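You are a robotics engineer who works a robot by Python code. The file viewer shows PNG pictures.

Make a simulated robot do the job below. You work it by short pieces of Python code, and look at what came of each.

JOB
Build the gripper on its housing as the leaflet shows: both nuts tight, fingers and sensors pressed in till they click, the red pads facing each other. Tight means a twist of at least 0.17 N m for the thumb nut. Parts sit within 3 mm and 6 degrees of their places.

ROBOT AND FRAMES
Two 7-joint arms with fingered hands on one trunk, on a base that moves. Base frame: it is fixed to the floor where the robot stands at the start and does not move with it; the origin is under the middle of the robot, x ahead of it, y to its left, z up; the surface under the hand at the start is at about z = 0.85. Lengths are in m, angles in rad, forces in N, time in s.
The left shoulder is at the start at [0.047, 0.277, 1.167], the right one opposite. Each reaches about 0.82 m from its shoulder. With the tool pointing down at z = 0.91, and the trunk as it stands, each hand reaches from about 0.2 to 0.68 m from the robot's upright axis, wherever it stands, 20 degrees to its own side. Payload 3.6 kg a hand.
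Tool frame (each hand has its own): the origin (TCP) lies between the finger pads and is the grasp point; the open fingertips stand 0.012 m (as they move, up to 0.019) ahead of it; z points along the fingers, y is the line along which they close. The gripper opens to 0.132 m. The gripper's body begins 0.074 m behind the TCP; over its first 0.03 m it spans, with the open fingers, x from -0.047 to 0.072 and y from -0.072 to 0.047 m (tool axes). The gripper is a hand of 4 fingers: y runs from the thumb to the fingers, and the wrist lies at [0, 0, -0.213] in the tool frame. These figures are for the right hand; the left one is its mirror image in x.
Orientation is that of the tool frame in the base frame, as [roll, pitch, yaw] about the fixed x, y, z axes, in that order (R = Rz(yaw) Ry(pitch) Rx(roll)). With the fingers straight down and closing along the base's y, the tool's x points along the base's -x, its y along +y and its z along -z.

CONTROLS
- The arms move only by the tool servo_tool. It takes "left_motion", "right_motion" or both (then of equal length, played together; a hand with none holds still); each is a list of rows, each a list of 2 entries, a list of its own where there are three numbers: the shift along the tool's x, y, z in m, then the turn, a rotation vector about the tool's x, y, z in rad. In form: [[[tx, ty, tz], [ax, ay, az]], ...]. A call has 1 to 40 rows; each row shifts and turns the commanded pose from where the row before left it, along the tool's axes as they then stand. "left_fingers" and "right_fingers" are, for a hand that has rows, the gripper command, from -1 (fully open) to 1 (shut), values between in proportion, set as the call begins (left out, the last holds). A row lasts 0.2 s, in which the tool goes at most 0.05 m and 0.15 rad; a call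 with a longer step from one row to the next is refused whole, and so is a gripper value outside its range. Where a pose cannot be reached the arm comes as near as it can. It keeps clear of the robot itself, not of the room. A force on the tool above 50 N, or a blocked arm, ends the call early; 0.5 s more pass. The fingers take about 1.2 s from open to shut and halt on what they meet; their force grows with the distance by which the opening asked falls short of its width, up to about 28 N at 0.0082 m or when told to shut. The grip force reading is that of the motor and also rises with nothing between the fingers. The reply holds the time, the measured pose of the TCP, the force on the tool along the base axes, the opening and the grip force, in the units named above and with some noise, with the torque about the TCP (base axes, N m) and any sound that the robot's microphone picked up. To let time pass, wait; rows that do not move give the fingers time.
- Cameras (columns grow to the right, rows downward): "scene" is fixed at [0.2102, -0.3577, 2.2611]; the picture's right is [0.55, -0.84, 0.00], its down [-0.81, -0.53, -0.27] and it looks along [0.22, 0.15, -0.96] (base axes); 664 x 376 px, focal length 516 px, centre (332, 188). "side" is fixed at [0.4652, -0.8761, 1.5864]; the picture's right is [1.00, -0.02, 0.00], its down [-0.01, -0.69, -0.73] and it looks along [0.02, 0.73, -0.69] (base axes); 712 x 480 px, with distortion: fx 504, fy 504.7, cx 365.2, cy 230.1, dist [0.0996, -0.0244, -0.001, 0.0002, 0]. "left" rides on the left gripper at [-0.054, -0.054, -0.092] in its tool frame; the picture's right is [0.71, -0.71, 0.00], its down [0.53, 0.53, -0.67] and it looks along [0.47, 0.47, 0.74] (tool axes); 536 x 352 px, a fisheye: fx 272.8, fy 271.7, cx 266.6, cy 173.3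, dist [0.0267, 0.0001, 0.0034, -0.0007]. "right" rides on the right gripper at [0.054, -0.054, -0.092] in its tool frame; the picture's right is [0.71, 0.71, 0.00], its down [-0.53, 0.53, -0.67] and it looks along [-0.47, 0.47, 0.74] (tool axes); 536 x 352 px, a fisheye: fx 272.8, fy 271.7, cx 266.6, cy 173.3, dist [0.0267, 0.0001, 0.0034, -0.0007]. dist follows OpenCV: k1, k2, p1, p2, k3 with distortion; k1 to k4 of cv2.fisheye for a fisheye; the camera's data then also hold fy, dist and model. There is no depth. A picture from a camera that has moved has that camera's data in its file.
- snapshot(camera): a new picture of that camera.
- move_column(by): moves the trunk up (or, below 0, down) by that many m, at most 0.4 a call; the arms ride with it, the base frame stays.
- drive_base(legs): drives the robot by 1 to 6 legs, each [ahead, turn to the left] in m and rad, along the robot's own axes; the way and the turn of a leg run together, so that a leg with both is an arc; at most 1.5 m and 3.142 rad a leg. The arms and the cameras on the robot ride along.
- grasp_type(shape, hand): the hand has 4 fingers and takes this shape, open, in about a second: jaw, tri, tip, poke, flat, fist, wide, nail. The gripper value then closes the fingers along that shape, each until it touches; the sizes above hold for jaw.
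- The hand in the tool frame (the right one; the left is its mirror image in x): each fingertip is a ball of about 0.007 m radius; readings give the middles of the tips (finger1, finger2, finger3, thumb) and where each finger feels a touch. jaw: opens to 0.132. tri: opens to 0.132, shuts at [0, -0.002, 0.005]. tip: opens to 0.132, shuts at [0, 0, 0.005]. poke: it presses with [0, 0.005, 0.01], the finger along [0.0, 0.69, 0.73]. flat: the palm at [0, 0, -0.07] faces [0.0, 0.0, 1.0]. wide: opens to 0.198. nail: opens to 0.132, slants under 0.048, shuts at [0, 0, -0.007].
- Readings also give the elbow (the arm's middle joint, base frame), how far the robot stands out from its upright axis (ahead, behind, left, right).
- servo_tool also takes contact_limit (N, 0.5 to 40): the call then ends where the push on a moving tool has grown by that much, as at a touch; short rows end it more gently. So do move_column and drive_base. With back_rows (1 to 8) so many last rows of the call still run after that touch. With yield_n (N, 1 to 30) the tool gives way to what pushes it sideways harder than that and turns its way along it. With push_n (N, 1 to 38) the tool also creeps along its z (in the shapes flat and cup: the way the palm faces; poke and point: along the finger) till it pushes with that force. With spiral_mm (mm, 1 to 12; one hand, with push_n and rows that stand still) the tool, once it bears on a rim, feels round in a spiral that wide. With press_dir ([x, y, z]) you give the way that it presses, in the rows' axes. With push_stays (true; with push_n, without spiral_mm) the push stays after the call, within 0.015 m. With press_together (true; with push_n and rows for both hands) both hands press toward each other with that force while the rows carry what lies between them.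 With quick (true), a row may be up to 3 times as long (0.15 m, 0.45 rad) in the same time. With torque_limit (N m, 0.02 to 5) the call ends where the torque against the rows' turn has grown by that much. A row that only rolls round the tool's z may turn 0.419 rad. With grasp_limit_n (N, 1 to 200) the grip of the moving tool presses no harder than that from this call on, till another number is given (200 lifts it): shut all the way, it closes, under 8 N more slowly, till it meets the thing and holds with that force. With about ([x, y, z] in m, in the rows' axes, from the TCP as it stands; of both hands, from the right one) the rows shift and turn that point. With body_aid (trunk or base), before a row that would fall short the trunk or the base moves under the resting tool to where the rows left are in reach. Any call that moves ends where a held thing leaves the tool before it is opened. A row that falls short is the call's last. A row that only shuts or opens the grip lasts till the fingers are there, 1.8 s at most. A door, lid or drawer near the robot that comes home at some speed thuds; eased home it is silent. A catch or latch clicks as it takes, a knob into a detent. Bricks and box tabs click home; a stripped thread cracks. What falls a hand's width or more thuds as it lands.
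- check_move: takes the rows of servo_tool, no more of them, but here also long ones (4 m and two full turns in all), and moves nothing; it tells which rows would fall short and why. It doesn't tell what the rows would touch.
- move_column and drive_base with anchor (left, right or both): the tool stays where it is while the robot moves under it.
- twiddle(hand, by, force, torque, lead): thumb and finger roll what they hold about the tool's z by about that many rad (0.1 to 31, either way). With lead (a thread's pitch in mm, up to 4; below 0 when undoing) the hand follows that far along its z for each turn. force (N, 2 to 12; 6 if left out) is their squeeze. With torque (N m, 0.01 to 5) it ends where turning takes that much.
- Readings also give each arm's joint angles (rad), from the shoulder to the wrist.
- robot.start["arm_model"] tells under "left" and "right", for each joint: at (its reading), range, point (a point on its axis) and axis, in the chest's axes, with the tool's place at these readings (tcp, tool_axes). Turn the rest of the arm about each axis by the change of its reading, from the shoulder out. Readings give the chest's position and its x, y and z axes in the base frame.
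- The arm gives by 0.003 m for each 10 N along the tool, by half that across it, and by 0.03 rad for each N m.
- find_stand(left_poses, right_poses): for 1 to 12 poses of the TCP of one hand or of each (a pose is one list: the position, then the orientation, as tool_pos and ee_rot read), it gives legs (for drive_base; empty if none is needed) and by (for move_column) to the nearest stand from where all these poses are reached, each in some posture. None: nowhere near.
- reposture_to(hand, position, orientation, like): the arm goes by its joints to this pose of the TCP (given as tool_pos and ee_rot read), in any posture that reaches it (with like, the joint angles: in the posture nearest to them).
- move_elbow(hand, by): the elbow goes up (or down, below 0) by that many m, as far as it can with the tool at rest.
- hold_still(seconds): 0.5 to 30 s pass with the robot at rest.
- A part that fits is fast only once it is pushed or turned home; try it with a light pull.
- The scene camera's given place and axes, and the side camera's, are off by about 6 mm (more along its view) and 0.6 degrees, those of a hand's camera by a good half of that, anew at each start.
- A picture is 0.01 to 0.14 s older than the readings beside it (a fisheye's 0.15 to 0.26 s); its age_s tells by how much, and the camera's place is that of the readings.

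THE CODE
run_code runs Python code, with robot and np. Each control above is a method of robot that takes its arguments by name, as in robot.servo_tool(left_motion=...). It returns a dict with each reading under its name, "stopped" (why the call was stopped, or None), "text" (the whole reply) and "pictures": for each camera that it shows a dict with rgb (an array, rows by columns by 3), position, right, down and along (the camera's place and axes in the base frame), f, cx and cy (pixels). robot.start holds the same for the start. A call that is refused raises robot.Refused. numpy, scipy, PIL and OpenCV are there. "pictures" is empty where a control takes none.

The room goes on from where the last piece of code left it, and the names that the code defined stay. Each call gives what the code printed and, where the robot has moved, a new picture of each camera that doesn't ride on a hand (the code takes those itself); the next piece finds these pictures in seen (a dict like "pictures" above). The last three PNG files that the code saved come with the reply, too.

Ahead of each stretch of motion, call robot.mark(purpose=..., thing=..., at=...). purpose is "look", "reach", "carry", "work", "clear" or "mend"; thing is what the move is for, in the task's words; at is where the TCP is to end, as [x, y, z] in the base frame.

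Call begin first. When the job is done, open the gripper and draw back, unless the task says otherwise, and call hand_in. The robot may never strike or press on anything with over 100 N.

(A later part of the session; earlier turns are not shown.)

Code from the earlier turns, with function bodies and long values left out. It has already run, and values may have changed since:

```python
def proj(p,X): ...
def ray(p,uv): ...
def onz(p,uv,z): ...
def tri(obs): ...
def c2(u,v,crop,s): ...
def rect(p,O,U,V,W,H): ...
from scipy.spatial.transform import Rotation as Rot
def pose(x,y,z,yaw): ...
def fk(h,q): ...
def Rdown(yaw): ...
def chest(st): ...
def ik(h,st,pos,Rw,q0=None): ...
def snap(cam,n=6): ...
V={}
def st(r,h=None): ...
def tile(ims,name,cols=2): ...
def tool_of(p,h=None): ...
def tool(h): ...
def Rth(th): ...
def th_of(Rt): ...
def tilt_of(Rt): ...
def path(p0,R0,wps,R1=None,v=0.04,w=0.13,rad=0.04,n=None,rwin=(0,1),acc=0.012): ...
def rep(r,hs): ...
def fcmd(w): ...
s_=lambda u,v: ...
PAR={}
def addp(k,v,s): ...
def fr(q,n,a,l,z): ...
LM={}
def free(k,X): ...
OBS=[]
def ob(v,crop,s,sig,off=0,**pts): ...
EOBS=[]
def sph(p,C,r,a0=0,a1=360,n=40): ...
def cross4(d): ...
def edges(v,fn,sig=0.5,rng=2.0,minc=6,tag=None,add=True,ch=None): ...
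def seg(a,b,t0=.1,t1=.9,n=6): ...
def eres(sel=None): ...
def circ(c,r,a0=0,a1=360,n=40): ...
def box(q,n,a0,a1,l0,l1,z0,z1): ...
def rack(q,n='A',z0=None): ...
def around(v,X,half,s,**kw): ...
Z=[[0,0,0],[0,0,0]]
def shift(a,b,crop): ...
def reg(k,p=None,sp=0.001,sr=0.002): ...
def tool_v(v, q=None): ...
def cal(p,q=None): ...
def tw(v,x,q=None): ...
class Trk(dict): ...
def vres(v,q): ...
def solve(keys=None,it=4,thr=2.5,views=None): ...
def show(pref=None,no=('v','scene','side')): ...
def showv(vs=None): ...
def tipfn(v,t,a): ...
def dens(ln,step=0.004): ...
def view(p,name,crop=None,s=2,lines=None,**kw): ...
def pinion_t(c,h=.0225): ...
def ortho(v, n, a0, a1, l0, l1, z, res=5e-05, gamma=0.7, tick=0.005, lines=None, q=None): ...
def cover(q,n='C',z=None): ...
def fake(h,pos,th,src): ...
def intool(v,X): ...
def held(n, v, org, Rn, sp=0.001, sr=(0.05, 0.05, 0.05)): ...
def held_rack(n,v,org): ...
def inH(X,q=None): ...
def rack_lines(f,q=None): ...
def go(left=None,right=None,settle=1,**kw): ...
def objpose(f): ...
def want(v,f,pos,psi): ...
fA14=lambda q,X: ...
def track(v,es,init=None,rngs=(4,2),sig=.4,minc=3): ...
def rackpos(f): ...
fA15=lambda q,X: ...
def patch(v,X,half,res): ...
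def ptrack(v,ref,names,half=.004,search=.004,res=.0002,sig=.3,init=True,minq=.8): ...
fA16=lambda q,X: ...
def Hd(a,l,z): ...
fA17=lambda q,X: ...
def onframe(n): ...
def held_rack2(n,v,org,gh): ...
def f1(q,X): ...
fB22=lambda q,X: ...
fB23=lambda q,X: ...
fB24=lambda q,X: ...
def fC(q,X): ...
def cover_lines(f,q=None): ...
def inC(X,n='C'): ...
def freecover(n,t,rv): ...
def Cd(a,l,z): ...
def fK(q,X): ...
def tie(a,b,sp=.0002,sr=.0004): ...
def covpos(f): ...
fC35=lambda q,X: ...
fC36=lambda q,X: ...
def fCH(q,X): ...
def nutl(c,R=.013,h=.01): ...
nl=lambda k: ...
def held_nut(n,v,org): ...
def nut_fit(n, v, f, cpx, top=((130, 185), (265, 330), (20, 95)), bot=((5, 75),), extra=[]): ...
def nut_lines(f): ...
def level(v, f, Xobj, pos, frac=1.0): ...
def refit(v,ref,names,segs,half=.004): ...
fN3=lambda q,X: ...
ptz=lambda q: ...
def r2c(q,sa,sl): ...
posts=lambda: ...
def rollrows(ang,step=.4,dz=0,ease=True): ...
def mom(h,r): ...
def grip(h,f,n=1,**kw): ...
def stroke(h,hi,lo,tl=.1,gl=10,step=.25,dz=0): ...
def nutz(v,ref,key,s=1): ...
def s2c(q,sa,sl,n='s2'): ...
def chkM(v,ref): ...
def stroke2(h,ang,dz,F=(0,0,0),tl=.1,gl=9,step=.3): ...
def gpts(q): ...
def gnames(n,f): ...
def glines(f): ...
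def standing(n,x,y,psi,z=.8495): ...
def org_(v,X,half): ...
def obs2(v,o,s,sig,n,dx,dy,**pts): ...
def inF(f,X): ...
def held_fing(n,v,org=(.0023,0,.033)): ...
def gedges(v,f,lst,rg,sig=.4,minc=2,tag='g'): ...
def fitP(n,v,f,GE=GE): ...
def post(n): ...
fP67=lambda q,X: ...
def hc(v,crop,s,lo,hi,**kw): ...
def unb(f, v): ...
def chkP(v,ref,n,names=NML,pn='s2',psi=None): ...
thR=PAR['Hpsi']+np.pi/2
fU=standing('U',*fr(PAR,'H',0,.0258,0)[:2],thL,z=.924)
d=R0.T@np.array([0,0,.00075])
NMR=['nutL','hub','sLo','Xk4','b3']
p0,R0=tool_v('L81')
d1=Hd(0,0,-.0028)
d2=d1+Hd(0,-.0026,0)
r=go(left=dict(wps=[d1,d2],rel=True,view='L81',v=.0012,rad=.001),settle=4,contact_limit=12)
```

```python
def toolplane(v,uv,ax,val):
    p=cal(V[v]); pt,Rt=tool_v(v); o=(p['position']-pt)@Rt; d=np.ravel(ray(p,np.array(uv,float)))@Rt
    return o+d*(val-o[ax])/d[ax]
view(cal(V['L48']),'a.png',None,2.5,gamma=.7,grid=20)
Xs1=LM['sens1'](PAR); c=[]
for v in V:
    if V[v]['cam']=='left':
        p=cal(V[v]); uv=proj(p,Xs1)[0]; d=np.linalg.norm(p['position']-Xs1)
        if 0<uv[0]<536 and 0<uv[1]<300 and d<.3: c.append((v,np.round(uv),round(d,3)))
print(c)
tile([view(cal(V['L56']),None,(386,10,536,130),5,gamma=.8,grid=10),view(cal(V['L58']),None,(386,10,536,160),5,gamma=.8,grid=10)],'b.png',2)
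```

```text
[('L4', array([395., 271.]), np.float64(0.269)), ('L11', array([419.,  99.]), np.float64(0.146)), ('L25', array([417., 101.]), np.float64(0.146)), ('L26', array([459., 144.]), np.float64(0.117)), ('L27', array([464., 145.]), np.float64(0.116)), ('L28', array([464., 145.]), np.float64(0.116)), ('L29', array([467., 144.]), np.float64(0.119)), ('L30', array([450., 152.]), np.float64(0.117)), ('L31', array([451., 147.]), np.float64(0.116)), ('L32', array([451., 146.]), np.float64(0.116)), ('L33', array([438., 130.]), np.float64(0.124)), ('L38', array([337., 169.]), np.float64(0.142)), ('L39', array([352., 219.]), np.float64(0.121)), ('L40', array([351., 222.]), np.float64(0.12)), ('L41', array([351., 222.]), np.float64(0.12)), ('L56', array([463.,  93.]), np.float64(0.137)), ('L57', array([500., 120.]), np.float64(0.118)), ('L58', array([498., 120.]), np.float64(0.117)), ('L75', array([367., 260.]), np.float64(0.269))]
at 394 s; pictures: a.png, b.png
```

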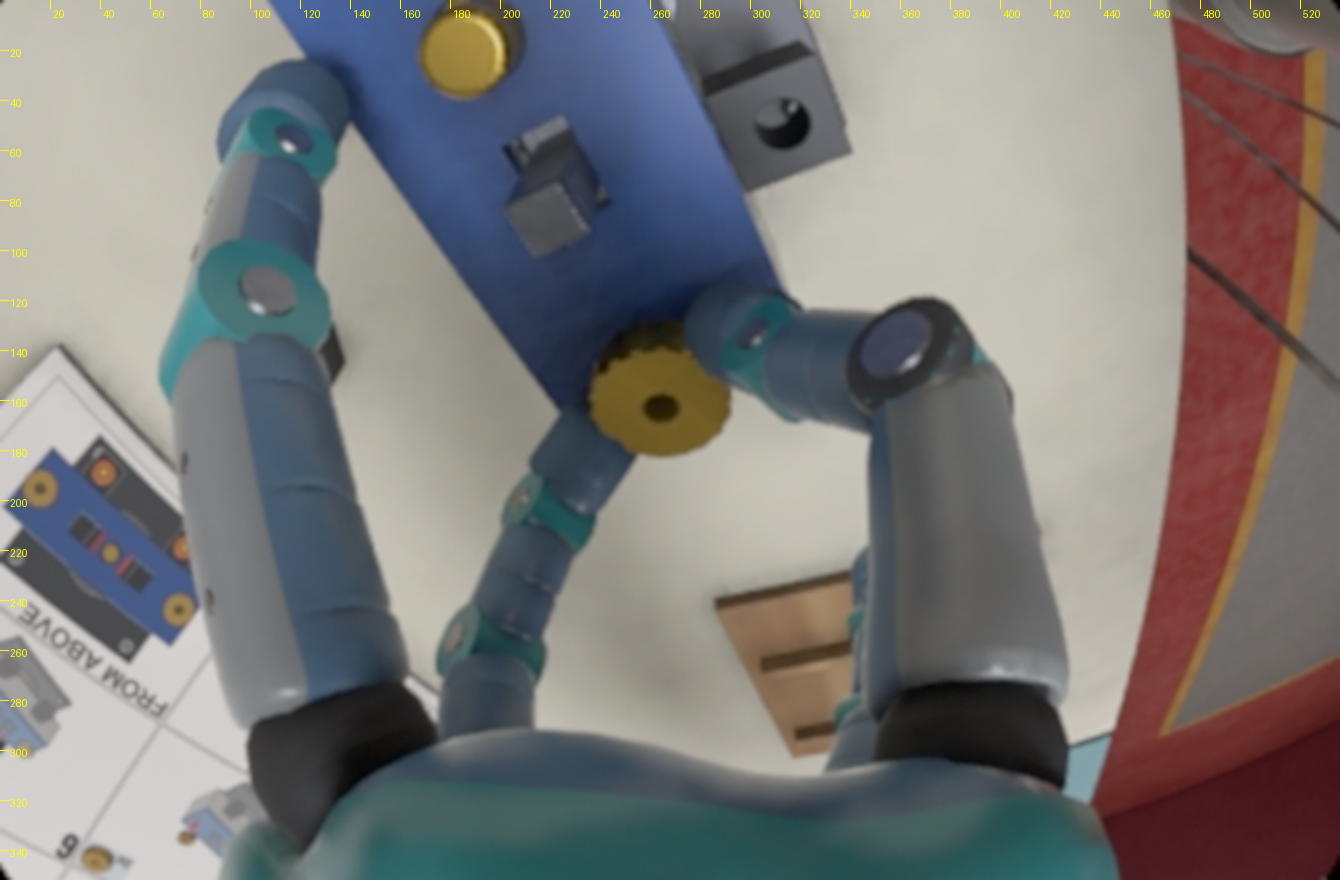

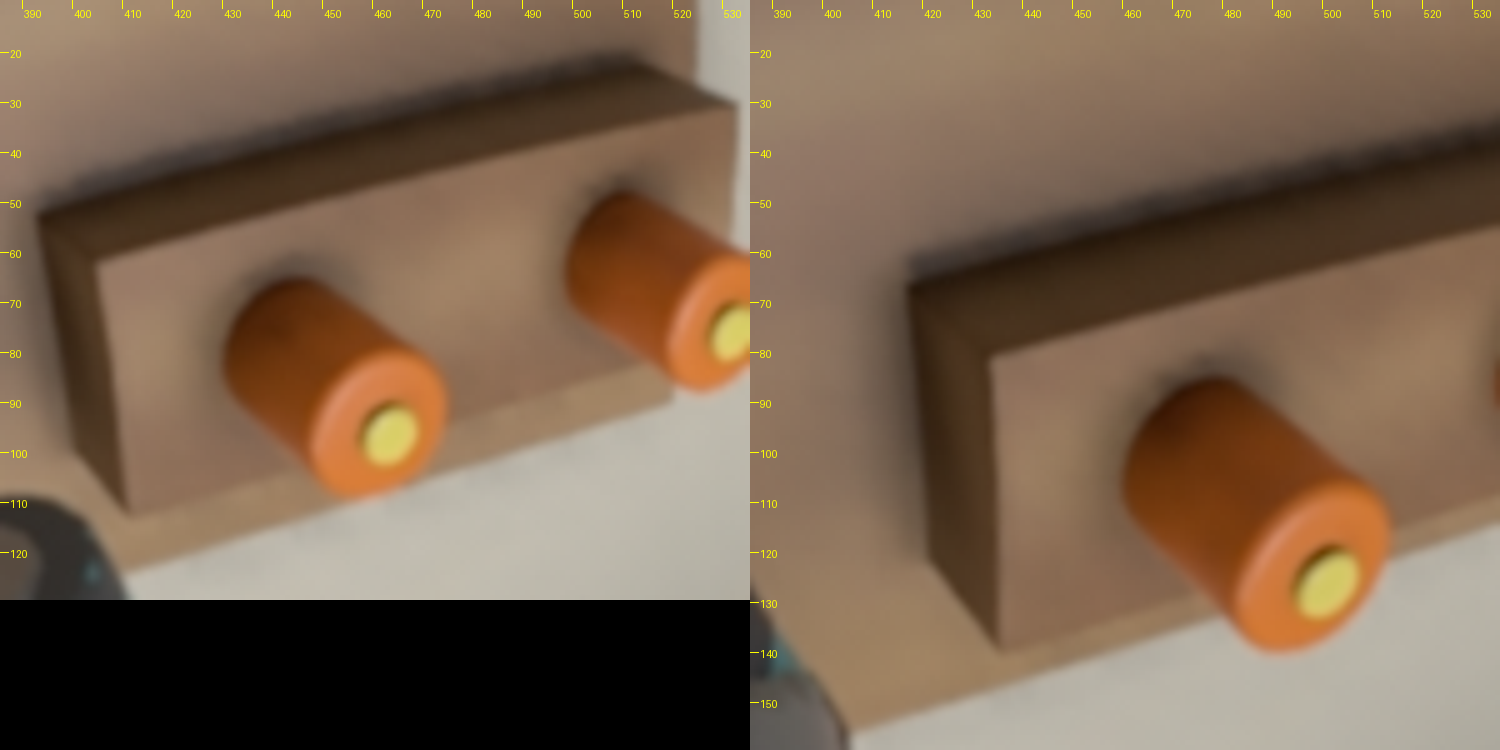

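```python
for nm,uv in dict(dist=(293,138),mid=(268,291),base=(330,745)).items(): print('f1',nm,toolplane('L48',c2(*uv,(0,0),2.5),1,-.009))
for nm,uv in dict(dist=(753,333),mid=(897,340),base=(975,740)).items(): print('thumb',nm,toolplane('L48',c2(*uv,(0,0),2.5),0,-.009))
tile([view(cal(V[v]),None,cr,5,gamma=.8,grid=10) for v,cr in (('L11',(360,20,510,150)),('L38',(270,90,420,220)),('L33',(380,50,530,180)),('L41',(280,140,430,270)))],'b.png',2)
```

```text
f1 dist [-0.0704 -0.009  -0.0165]
f1 mid [-0.0597 -0.009  -0.0411]
f1 base [-0.0395 -0.009  -0.0759]
thumb dist [-0.009  -0.0269 -0.0143]
thumb mid [-0.009  -0.0442 -0.0337]
thumb base [-0.009  -0.0392 -0.0752]
at 394 s; pictures: b.png
```

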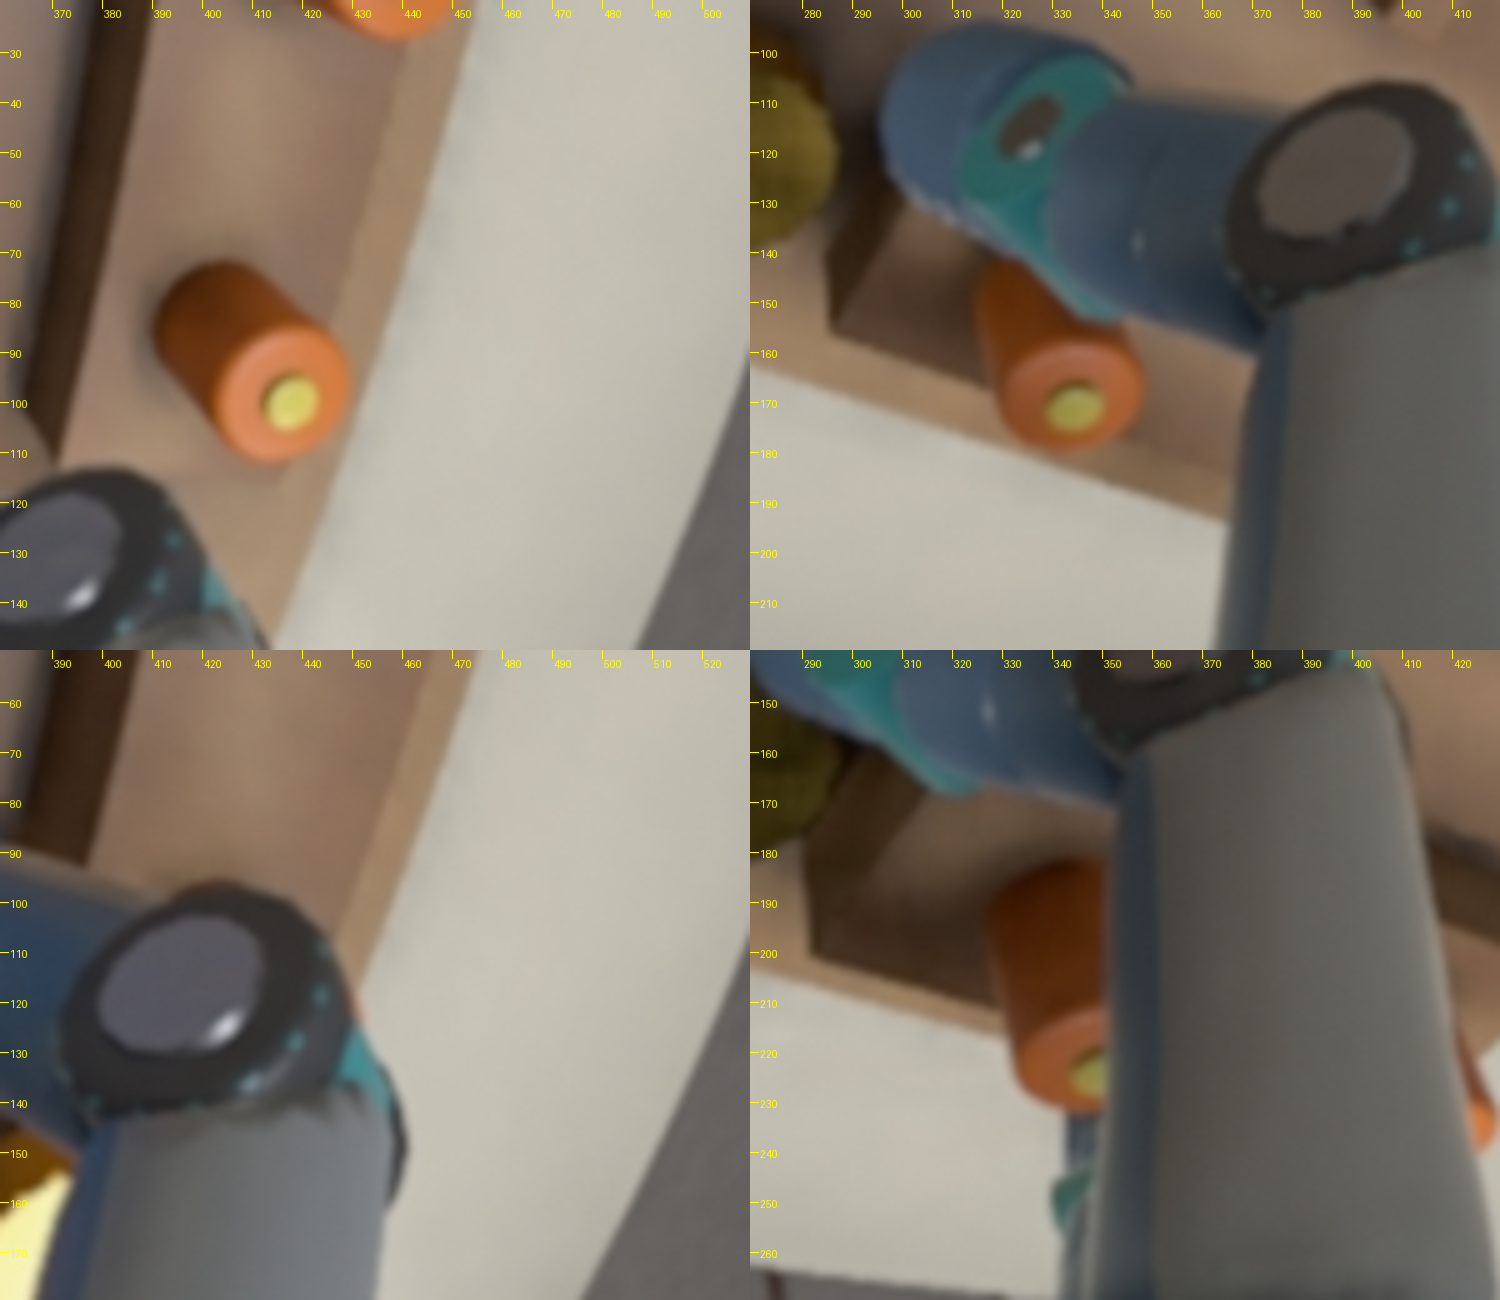

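```python
addp('eR',.008,.002); addp('eled',.0015,.001); addp('eH',.022,.006)
for n,x,y in (('e1',.4235,.082),('e2',.4315,.0375),('e0',.4244,.0816)):
    addp(n+'x',x,.003); addp(n+'y',y,.003)
addp('ez',.892,.004)
for n in('e0','e1','e2'): LM[n]=lambda q,n=n:np.array([q[n+'x'],q[n+'y'],q['ez']])
ob('L56',(386,10),5,.3,e1=(391,437),e2=(735,334)); ob('L58',(386,10),5,.3,off=750,e1=(1328,585)); ob('L38',(270,90),5,.3,off=750,e1=(1075,408)); ob('L11',(360,20),5,.3,e0=(293,403))
ks=['eR','eled','eH','e0x','e0y','e1x','e1y','e2x','e2y','ez']+[k for k in PAR if k.startswith(('vL56_','vL58_'))]
vs=['L56','L58','L38','L11']; solve(keys=ks,views=vs)
def silh(p,C0,C1,R,s,t=np.linspace(.2,.8,4)):
    ax=(C1-C0)/np.linalg.norm(C1-C0); w=p['position']-C0; w=w-ax*(w@ax); d=np.linalg.norm(w); w/=d; n=np.cross(ax,w); c=R/d
    return C0+t[:,None]*(C1-C0)+R*(c*w+s*np.sqrt(1-c*c)*n)
def arc(p,C,ax,R,a0,a1,n=6):
    w=p['position']-C; w=w-ax*(w@ax); w/=np.linalg.norm(w); m=np.cross(ax,w); t=np.radians(np.linspace(a0,a1,n))[:,None]
    return C+R*(np.cos(t)*w+np.sin(t)*m)
ez=np.array([0,0,1.])
def sens_edges(v,top,ax,rg,bottom=True,sides=(1,-1),t=np.linspace(.2,.8,4),toparc=((110,250),(-60,60))):
    for s in sides: edges(v,lambda q,p,s=s:silh(p,top(q)-ax(q)*(q['eled']+q['eH']),top(q)-ax(q)*q['eled'],q['eR'],s,t),sig=.4,rng=rg,tag='e',minc=2)
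    for a0,a1 in toparc: edges(v,lambda q,p,a0=a0,a1=a1:arc(p,top(q)-ax(q)*q['eled'],ax(q),q['eR']-(.0004 if abs(a0)<90 else 0),a0,a1),sig=.6,rng=rg,tag='e',minc=2)
    if bottom: edges(v,lambda q,p:arc(p,top(q)-ax(q)*(q['eled']+q['eH']),ax(q),q['eR'],-65,65),sig=.5,rng=rg,tag='e',minc=2)
for rg in (4,2,1.5):
    EOBS[:]=[e for e in EOBS if e[5]!='e']
    for v,n in (('L56','e1'),('L58','e1'),('L11','e0')): sens_edges(v,LM[n],lambda q:ez,rg)
    solve(keys=ks,views=vs)
show('e')
def slines(X,ax=ez):
    e1=np.cross(ax,[1,0,0.]); e1/=np.linalg.norm(e1); e2=np.cross(ax,e1); t=np.linspace(0,2*np.pi,30)[:,None]
    C=lambda z,R:X-ax*z+R*(np.cos(t)*e1+np.sin(t)*e2)
    return [C(0,.003),C(PAR['eled'],PAR['eR']),C(PAR['eled']+PAR['eH'],PAR['eR'])]
tile([around(v,LM[n](PAR)-[0,0,.01],40,8,lines=slines(LM[n](PAR))) for v,n in (('L56','e1'),('L58','e1'),('L11','e0'),('L38','e1'))],'a.png',2)
for uv in [(96,263),(738,104),(131,516)]: print(onz(cal(V['L56']),np.array(c2(*uv,(386,10),5)),PAR['ez']-PAR['eled']-PAR['eH']))
for uv in [(674,402),(131,575)]: print('tray',onz(cal(V['L56']),np.array(c2(*uv,(386,10),5)),.857))
```

```text
rms 0.53
rms 1.40
rms 0.75
rms 0.60
eR 7.7±0.1; eled 1.9±0.1; eH 17.3±0.3; e1x 423.1±0.8; e1y 82.6±1.1; e2x 430.8±0.7; e2y 38.3±1.7; e0x 425.0±1.1; e0y 82.3±0.5; ez 893.0±1.4
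[0.4341 0.1048 0.8738]
[0.4487 0.022  0.8738]
[0.4056 0.0994 0.8738]
tray [0.4016 0.0022 0.857 ]
tray [0.3858 0.0898 0.857 ]
at 394 s; pictures: a.png
```

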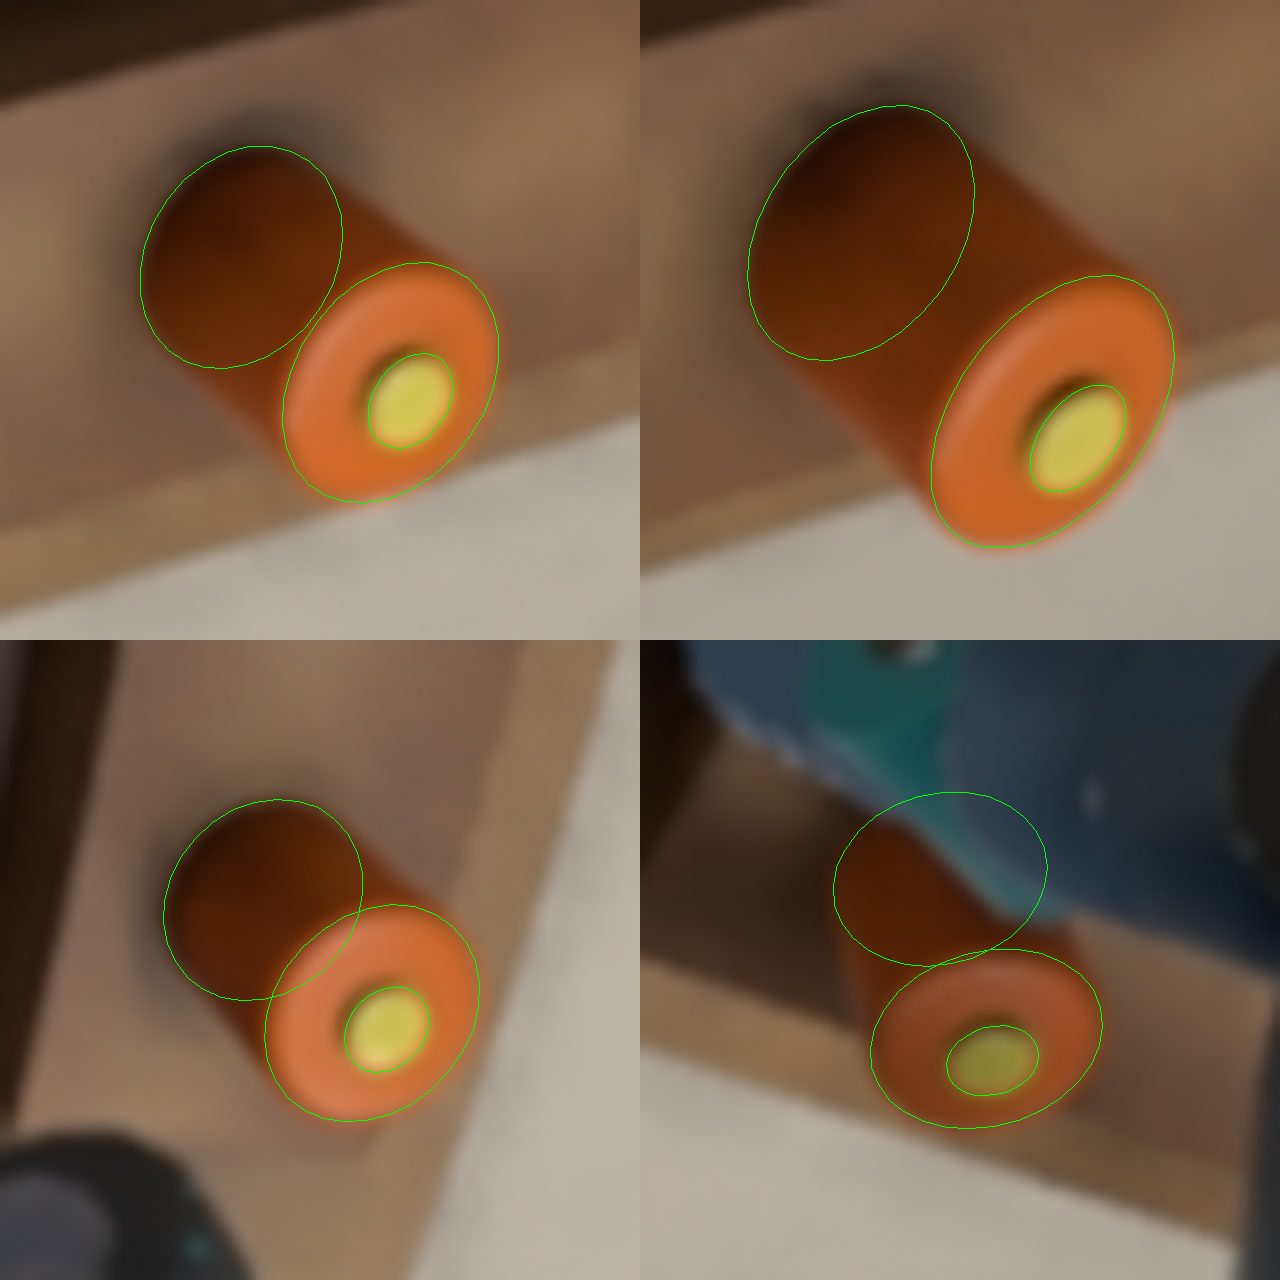

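```python
def Rlean(th,phi):   # hand body leans toward azimuth th+180
    return Rth(np.radians(th))@Rot.from_rotvec([0,-np.radians(phi),0]).as_matrix()
print(Rlean(0,15)[:,2])
def tcp_for(G,R): return np.array(G)-R[:,2]*.004
def chain(h,poses):
    p,R=tool(h); rows=[]
    for q,Rq in poses:
        rows.append([(R.T@(q-p)).tolist(),Rot.from_matrix(R.T@Rq).as_rotvec().tolist()]); p,R=q,Rq
    return robot.check_move(**{h+'_motion':rows})['text']
p0,R0=tool('left'); up=(np.array([p0[0],p0[1],1.01]),R0)
def opt(n,th,s,ths=16.7):
    X=LM[n](PAR); G=X-[0,0,.0072]; R=Rlean(th,15); Rs=Rlean(ths,15); Gs=fr(PAR,'H',-.038,s*.04,.909)
    return chain('left',[up,(tcp_for(G+[0,0,.045],R),R),(tcp_for(G,R),R),(tcp_for(G+[0,0,.045],R),R),(tcp_for(Gs+[0,0,.09],Rs),Rs),(tcp_for(Gs,Rs),Rs)])
for n,th,s in (('e1',16.7,1),('e2',16.7,-1),('e2',107,-1),('e1',70,1),('e1',-30,1)): print(n,th,s,opt(n,th,s),'\n')
```

```text
[ 0.2588  0.     -0.9659]
e1 16.7 1 left hand would fall short: row 2, 4, 5 (row 2: joint 3, 4 at its end (1 is at the shoulder); short by 0.011 m and 0.052 rad; another posture of the arm reaches the last pose; with body_aid the robot looks for a place from which the rows are in reach)
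left fingertips at the last pose, as now bent (base frame): [[0.592, -0.169, 0.935], [0.511, -0.181, 0.909], [0.445, -0.213, 0.889], [0.517, -0.203, 0.909]] 

e2 16.7 -1 every row is in reach
left fingertips at the last pose, as now bent (base frame): [[0.615, -0.246, 0.935], [0.533, -0.258, 0.909], [0.468, -0.29, 0.89], [0.54, -0.28, 0.909]] 

e2 107 -1 every row is in reach
left fingertips at the last pose, as now bent (base frame): [[0.615, -0.246, 0.935], [0.534, -0.257, 0.909], [0.468, -0.29, 0.89], [0.54, -0.279, 0.909]] 

e1 70 1 every row is in reach
left fingertips at the last pose, as now bent (base frame): [[0.592, -0.169, 0.935], [0.511, -0.181, 0.909], [0.445, -0.213, 0.889], [0.517, -0.203, 0.909]] 

e1 -30 1 every row is in reach
left fingertips at the last pose, as now bent (base frame): [[0.592, -0.169, 0.935], [0.511, -0.181, 0.909], [0.445, -0.213, 0.889], [0.517, -0.203, 0.909]]
at 394 s; pictures: scene, side
```

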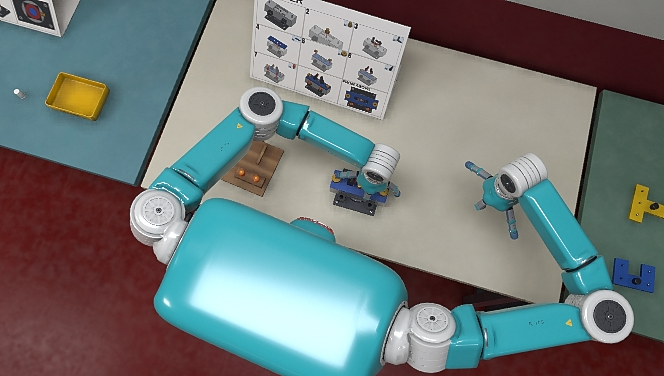

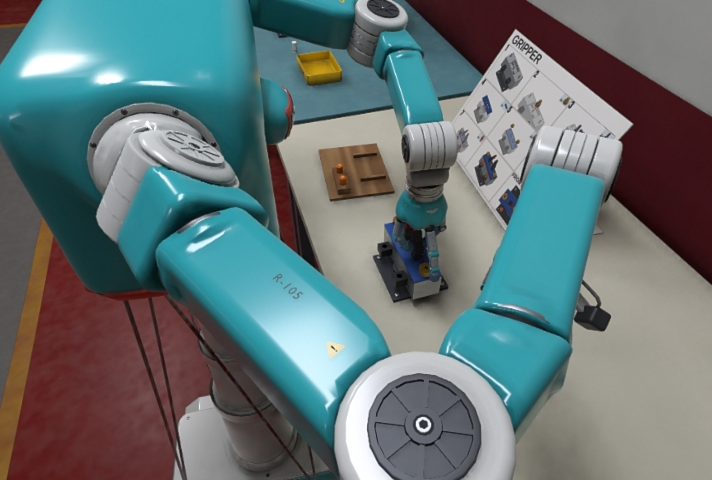

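```python
p0,R0=tool('left'); Rp=Rlean(107,15); G=LM['e2'](PAR)-[0,0,.0072]
robot.mark(purpose='clear',thing='second finger',at=[float(p0[0]),float(p0[1]),1.005])
grip('left',fcmd(.030),1)
tp=tcp_for(G+[0,0,.028],Rp)
L=dict(wps=[[p0[0],p0[1],1.018],[.49,-.07,1.0],[tp[0],tp[1],.95],tp],R=Rp,v=.035,rad=.022,rwin=(.35,.9))
print(go(left=L,check=True))
robot.mark(purpose='reach',thing='first sensor',at=[float(x) for x in tp])
r=go(left=L,settle=3)
reg('L83',snap('left',8),sp=.0015,sr=.003)
v='L83'
view(cal(V[v]),'a.png',None,2.5,gamma=.7,lines=slines(LM['e2'](PAR))+slines(LM['e1'](PAR)),grid=20)
tile([around(v,G,40,8,gamma=.7,grid=10)],'b.png',1); print(r['left_fingertips'])
```

```text
t 395.0 stopped: None
   ["left joints allow a turn about the tool's z of: [4.712, -1.571]"]
   left [ 0.5695 -0.2408  0.9542] th 106.28 tilt [0.0022 0.0651] F [-0.5, -0.2, -0.2] M [0.0, 0.01, -0.01] w 0.0302 g 0.0
   tips [[-0.0927, 0.0003, -0.0055], [0.0001, 0.0223, 0.0051], [0.0965, -0.0004, -0.0093], [0.0002, -0.0211, 0.0051]] {}
every row is in reach
left fingertips at the last pose, as now bent (base frame): [[0.406, 0.12, 0.946], [0.41, 0.031, 0.912], [0.459, -0.055, 0.901], [0.451, 0.043, 0.912]]
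t 398.8 stopped: None
   ["left joints allow a turn about the tool's z of: [5.236, -1.396]"]
   left [0.4305 0.0387 0.9172] th 106.97 tilt [-0.0737  0.2444] F [-0.2, 0.0, 0.5] M [0.0, -0.01, 0.01] w 0.0296 g 0.1
[[-0.0899, -0.0001, -0.0035], [0.0001, 0.0223, 0.0051], [0.0965, -0.0004, -0.0093], [-0.0002, -0.022, 0.0058]]
at 399 s; pictures: scene, side, a.png, b.png
```

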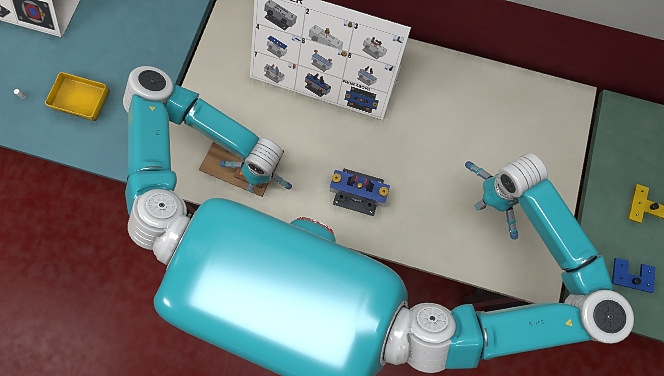

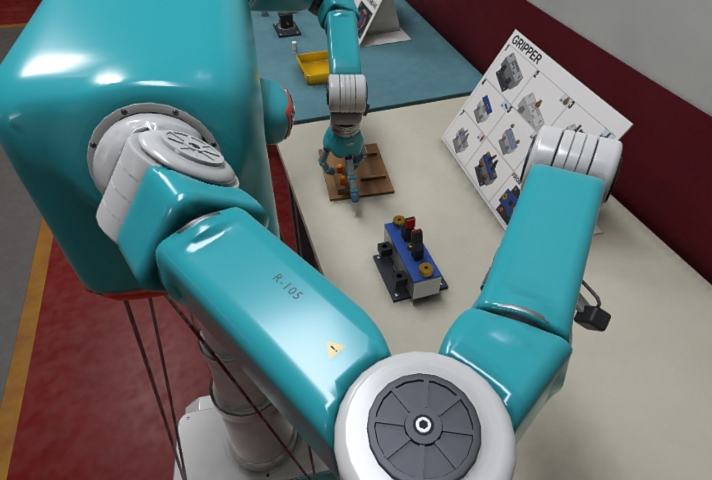

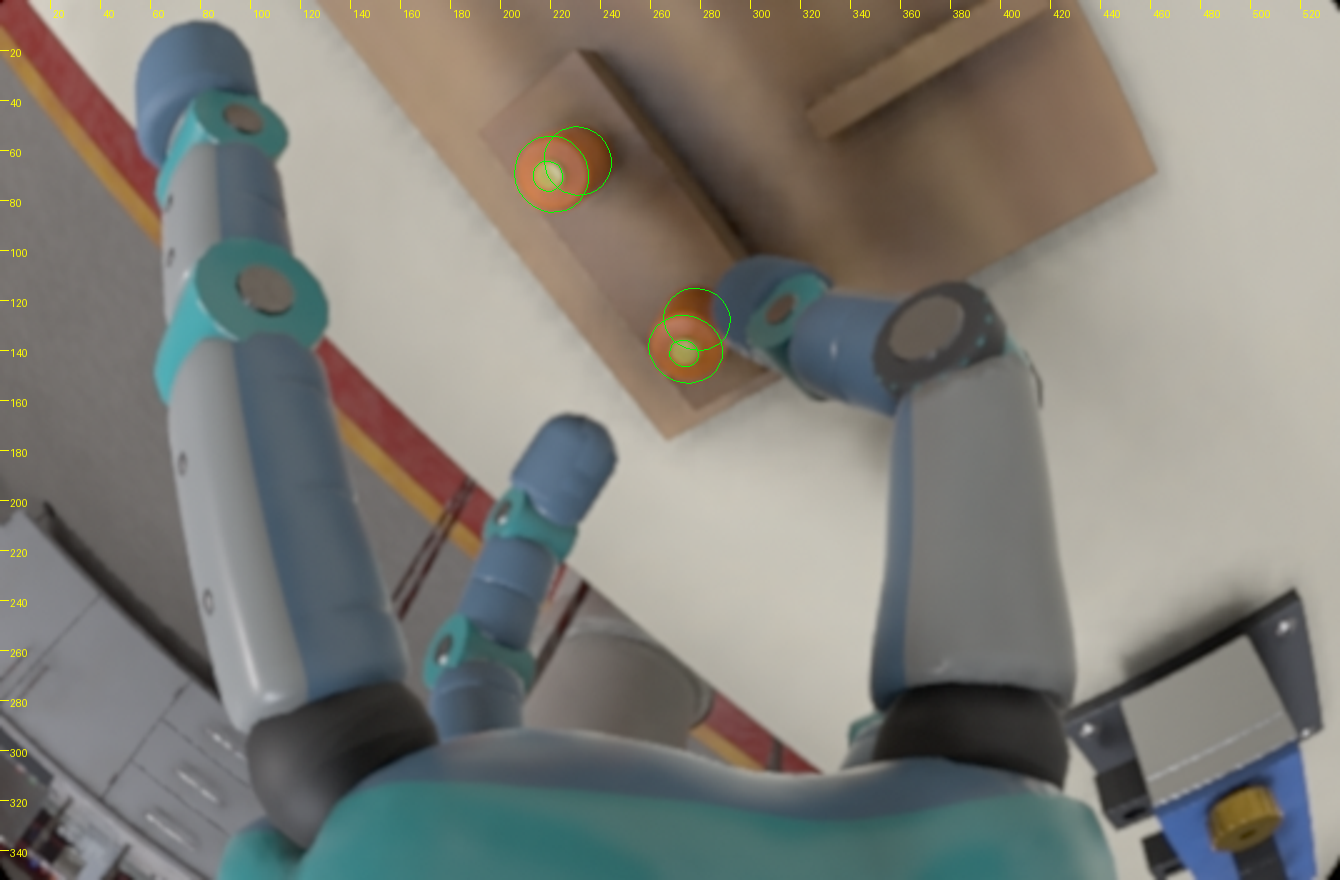

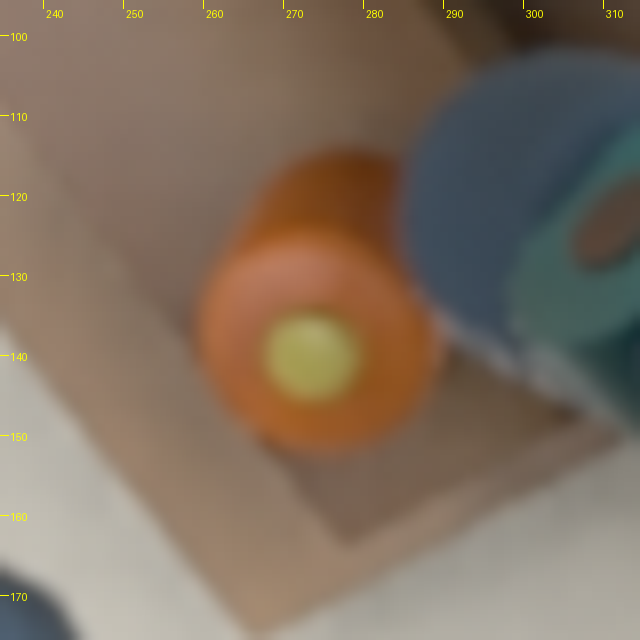

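```python
v='L83'
ob(v,org_(v,G,40),8,.3,e2=(311,358)); ob(v,(0,0),2.5,.4,e1=(548,175))
ks=['eR','eled','eH','e0x','e0y','e1x','e1y','e2x','e2y','ez']+[k for k in PAR if k.startswith(('vL56_','vL58_','vL83_'))]
vs=['L56','L58','L38','L11','L83']; solve(keys=ks,views=vs); show('e'); showv([v])
G=LM['e2'](PAR)-[0,0,.0078]; tp=tcp_for(G,Rp)
robot.mark(purpose='reach',thing='first sensor',at=[float(x) for x in tp])
r=go(left=dict(wps=[tp+[0,0,.018],tp],R=Rp,view=v,v=.007,rad=.004),settle=3,contact_limit=3)
reg('L84',snap('left',8),sp=.0015,sr=.003)
v='L84'
tile([around(v,G,50,7,gamma=.7,grid=10),around(v,G,50,7,gamma=.7,lines=slines(LM['e2'](PAR)),pts={'G':tw(v,[0,0,.004],PAR)})],'a.png',2); print(r['left_fingertips'])
```

```text
rms 0.59
eR 7.7±0.1; eled 1.9±0.1; eH 17.3±0.3; e1x 423.2±0.7; e1y 82.7±0.9; e2x 430.9±0.6; e2y 38.5±1.4; e0x 425.0±0.9; e0y 82.3±0.4; ez 893.1±1.2
L83 [-0.1 -0.1  0.2 -0.1 -0.  -0.4]
t 401.1 stopped: None
   ["left joints allow a turn about the tool's z of: [5.236, -1.571]"]
   left [0.4318 0.0345 0.889 ] th 107.17 tilt [-0.0727  0.2447] F [-0.3, 0.0, 0.7] M [0.0, 0.0, -0.01] w 0.0296 g 0.0
[[-0.0899, -0.0001, -0.0035], [0.0001, 0.0223, 0.0051], [0.0965, -0.0004, -0.0093], [-0.0002, -0.022, 0.0058]]
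at 401 s; pictures: scene, side, a.png
```

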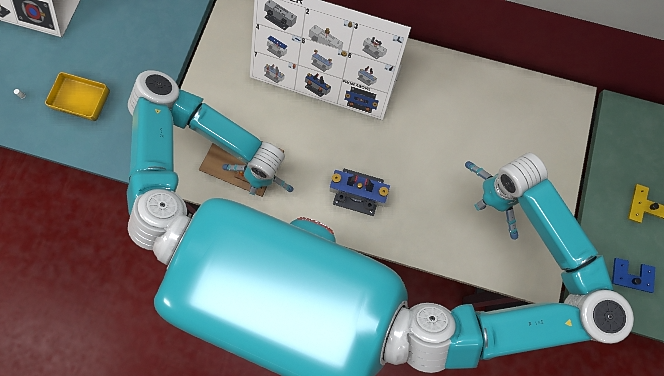

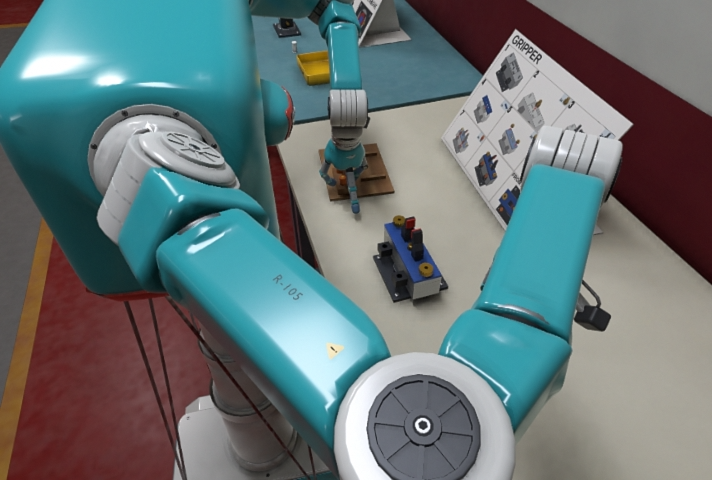

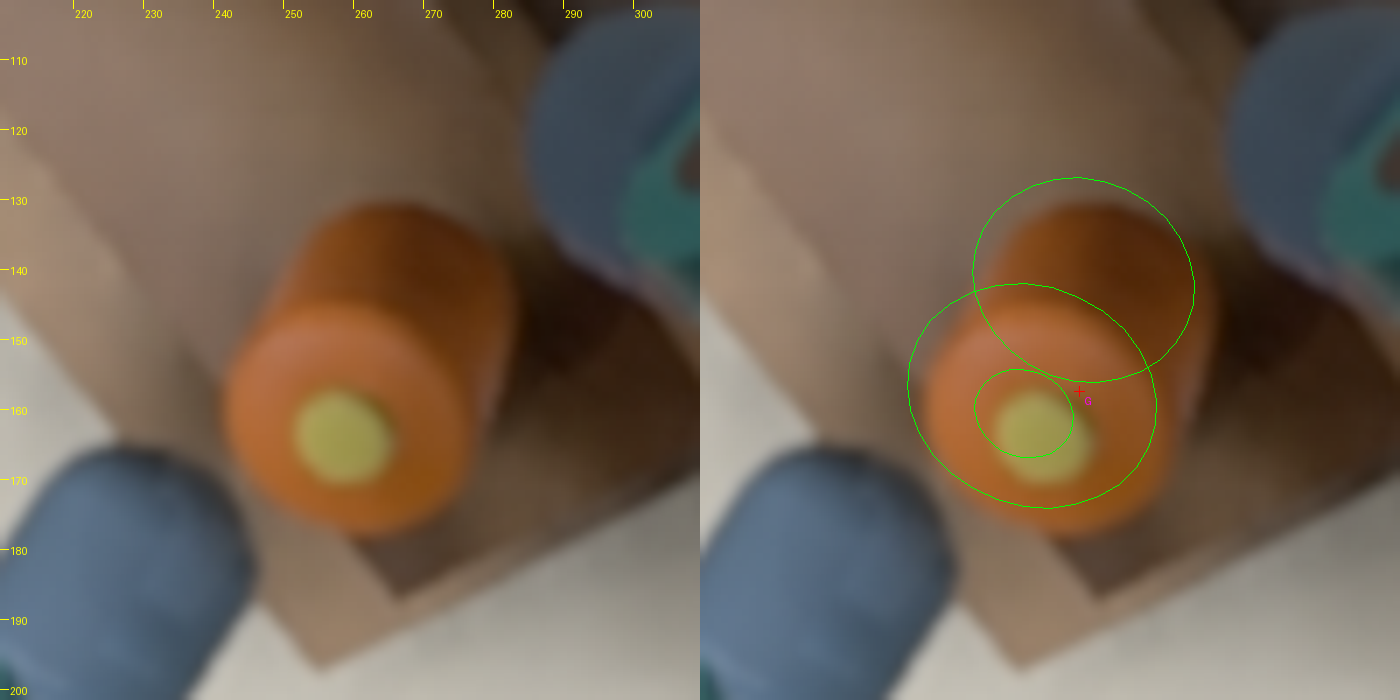

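```python
v='L84'
ob(v,org_(v,G,50),7,.3,e2=(343,437))
ptrack(v,'L83',['e1'],half=.008,init=False)
for rg in (3,1.5):
    EOBS[:]=[e for e in EOBS if e[0]!=v]; sens_edges(v,LM['e2'],lambda q:ez,rg)
    solve(keys=[k for k in PAR if k.startswith('vL84_')],views=[v])
showv([v]); e=intool(v,G)-[0,0,.004]; print(e)
```

```text
rms 0.07
rms 0.07
['e1 lost 0.71']
L84 [-0.6  1.6 -0.4 -0.  -0.   0. ]
rms 1.25
rms 1.25
L84 [-1.   1.5 -1.2  1.8  1.   0. ]
[-0.0017 -0.0008 -0.001 ]
at 401 s; pictures: none, as the robot has not moved
```

```python
r=robot.servo_tool(left_motion=[[[-.0017,-.0006,-.0006],[0,0,0]]]+[Z]*3,left_fingers=fcmd(.022)); rep(r,['left']); print(r['left_fingertips'],r.get('left_touch'))
reg('L85',snap('left',8),sp=.0015,sr=.003)
def led(v,guess,rad=9):
    im=V[v]['rgb']; x0,y0=int(round(guess[0])),int(round(guess[1]))
    for _ in range(3):
        sub=im[y0-rad-3:y0+rad+4,x0-rad-3:x0+rad+4]; g=sub[...,1]/(sub[...,0]+3); yy,xx=np.mgrid[y0-rad-3:y0+rad+4,x0-rad-3:x0+rad+4]
        m=(np.hypot(xx-x0,yy-y0)<rad+1); w=np.clip((g-.6)/.25,0,1)*m; c=np.array([(w*xx).sum(),(w*yy).sum()])/w.sum(); x0,y0=int(round(c[0])),int(round(c[1]))
    return c
def chkS(v,n,G):
    c=led(v,proj(cal(V[v]),LM[n](PAR))[0]); OBS.append((v,n,c,.3)); ks=[k for k in PAR if k.startswith(f'v{v}_')]; solve(keys=ks,views=[v])
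    for rg in (2.5,1.5):
        EOBS[:]=[e for e in EOBS if e[0]!=v]; sens_edges(v,LM[n],lambda q:ez,rg); solve(keys=ks,views=[v])
    showv([v]); e=intool(v,G)-[0,0,.004]; print(c,e)
    tile([around(v,G,50,7,gamma=.7,grid=10),around(v,G,50,7,gamma=.7,lines=slines(LM[n](PAR)),pts={'G':tw(v,[0,0,.004],PAR)})],'a.png',2); return e
e=chkS('L85','e2',G)
```

```text
t 402.3 stopped: None
   ["left joints allow a turn about the tool's z of: [5.236, -1.571]"]
   left [0.4336 0.0375 0.8912] th 107.09 tilt [-0.0723  0.245 ] F [0.2, -0.1, 0.1] M [0.0, 0.03, 0.01] w 0.0215 g 0.1
[[-0.093, -0.0004, -0.0068], [-0.0001, 0.0185, 0.0059], [0.0965, -0.0004, -0.0093], [0.0, -0.018, 0.006]] None
rms 0.07
rms 1.36
rms 1.21
L85 [-2.9 -0.8 -2.4  1.2 -0.1  0. ]
[260.1981 164.147 ] [-0.0007 -0.0007 -0.0002]
at 402 s; pictures: scene, side, a.png
```

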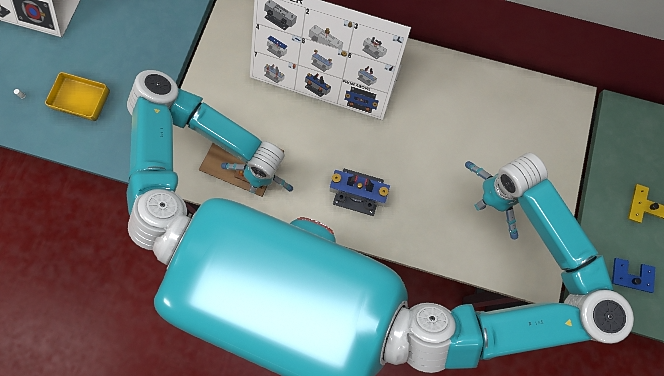

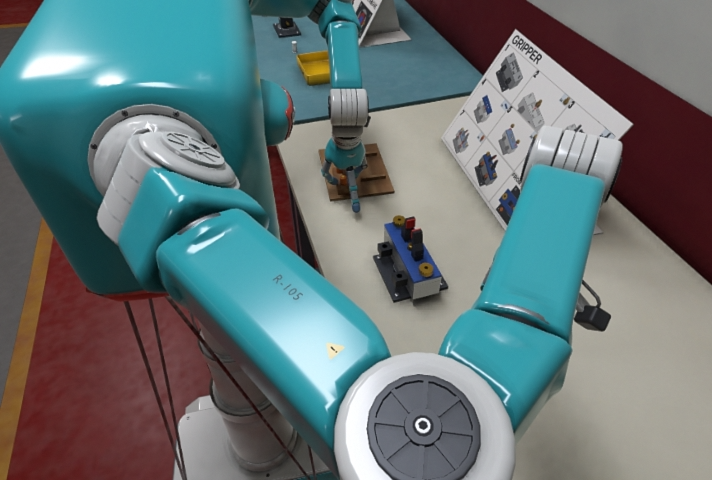

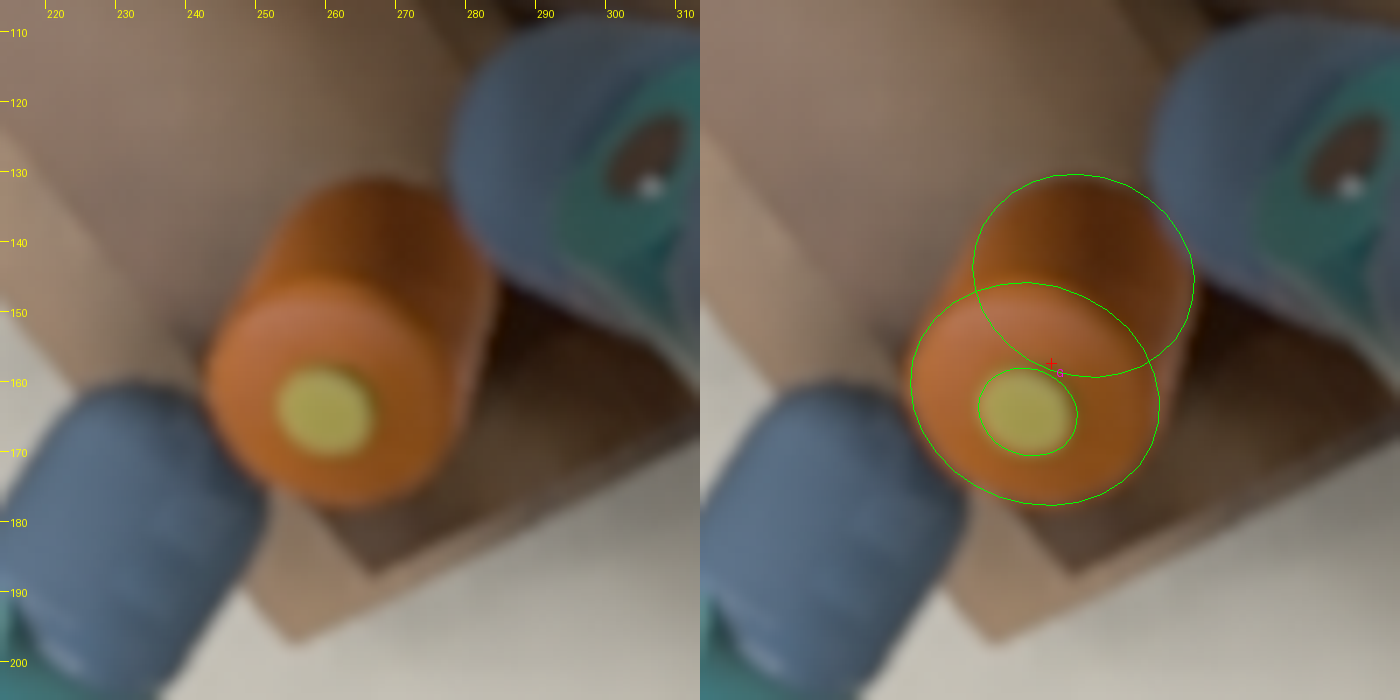

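```python
r=robot.servo_tool(left_motion=[[[-.0002,0,.0003],[0,0,0]]]+[Z]*4,left_fingers=fcmd(.007),grasp_limit_n=10); rep(r,['left']); print(r['left_fingertips'],r.get('left_touch'))
reg('L86',snap('left',8),sp=.0015,sr=.003)
p0,R0=tool('left')
robot.mark(purpose='carry',thing='first sensor',at=[float(x) for x in p0+[0,0,.03]])
r=go(left=dict(wps=[[0,0,.028]],rel=True,v=.005),settle=3,contact_limit=6); print(r['left_fingertips'],r.get('left_touch'))
reg('L87',snap('left',8),sp=.0015,sr=.003); pD=snap('side',8)
tile([view(cal(V[v]),None,(215,100,315,200),7,gamma=.7,grid=10) for v in('L86','L87')]+[view(pD,None,(315,140,375,200),11,gamma=.7)],'a.png',2)
```

```text
t 404.1 stopped: None
   ["left joints allow a turn about the tool's z of: [5.236, -1.571]"]
   left [0.4336 0.0375 0.8911] th 107.09 tilt [-0.0724  0.245 ] F [0.4, -0.7, -0.5] M [0.01, -0.03, 0.0] w 0.0127 g 10.0
[[-0.0811, 0.0001, 0.0026], [-0.0005, 0.0117, 0.0058], [0.0775, -0.0002, 0.0028], [0.0001, -0.0123, 0.005]] [None, [0.0001, 0.0082, 0.0046], None, [0.0003, -0.0066, 0.0052]]
t 406.5 stopped: None
   ["left joints allow a turn about the tool's z of: [5.236, -1.396]"]
   left [0.4334 0.0369 0.9187] th 107.12 tilt [-0.0771  0.2524] F [0.1, 0.8, -0.2] M [-0.03, -0.01, -0.02] w 0.0127 g 9.9
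[[-0.0811, 0.0001, 0.0026], [-0.0005, 0.0117, 0.0058], [0.0757, -0.0003, 0.0037], [0.0001, -0.0123, 0.005]] [None, [0.0003, 0.009, 0.0052], None, [-0.0002, -0.0072, 0.0044]]
at 407 s; pictures: scene, side, a.png
```

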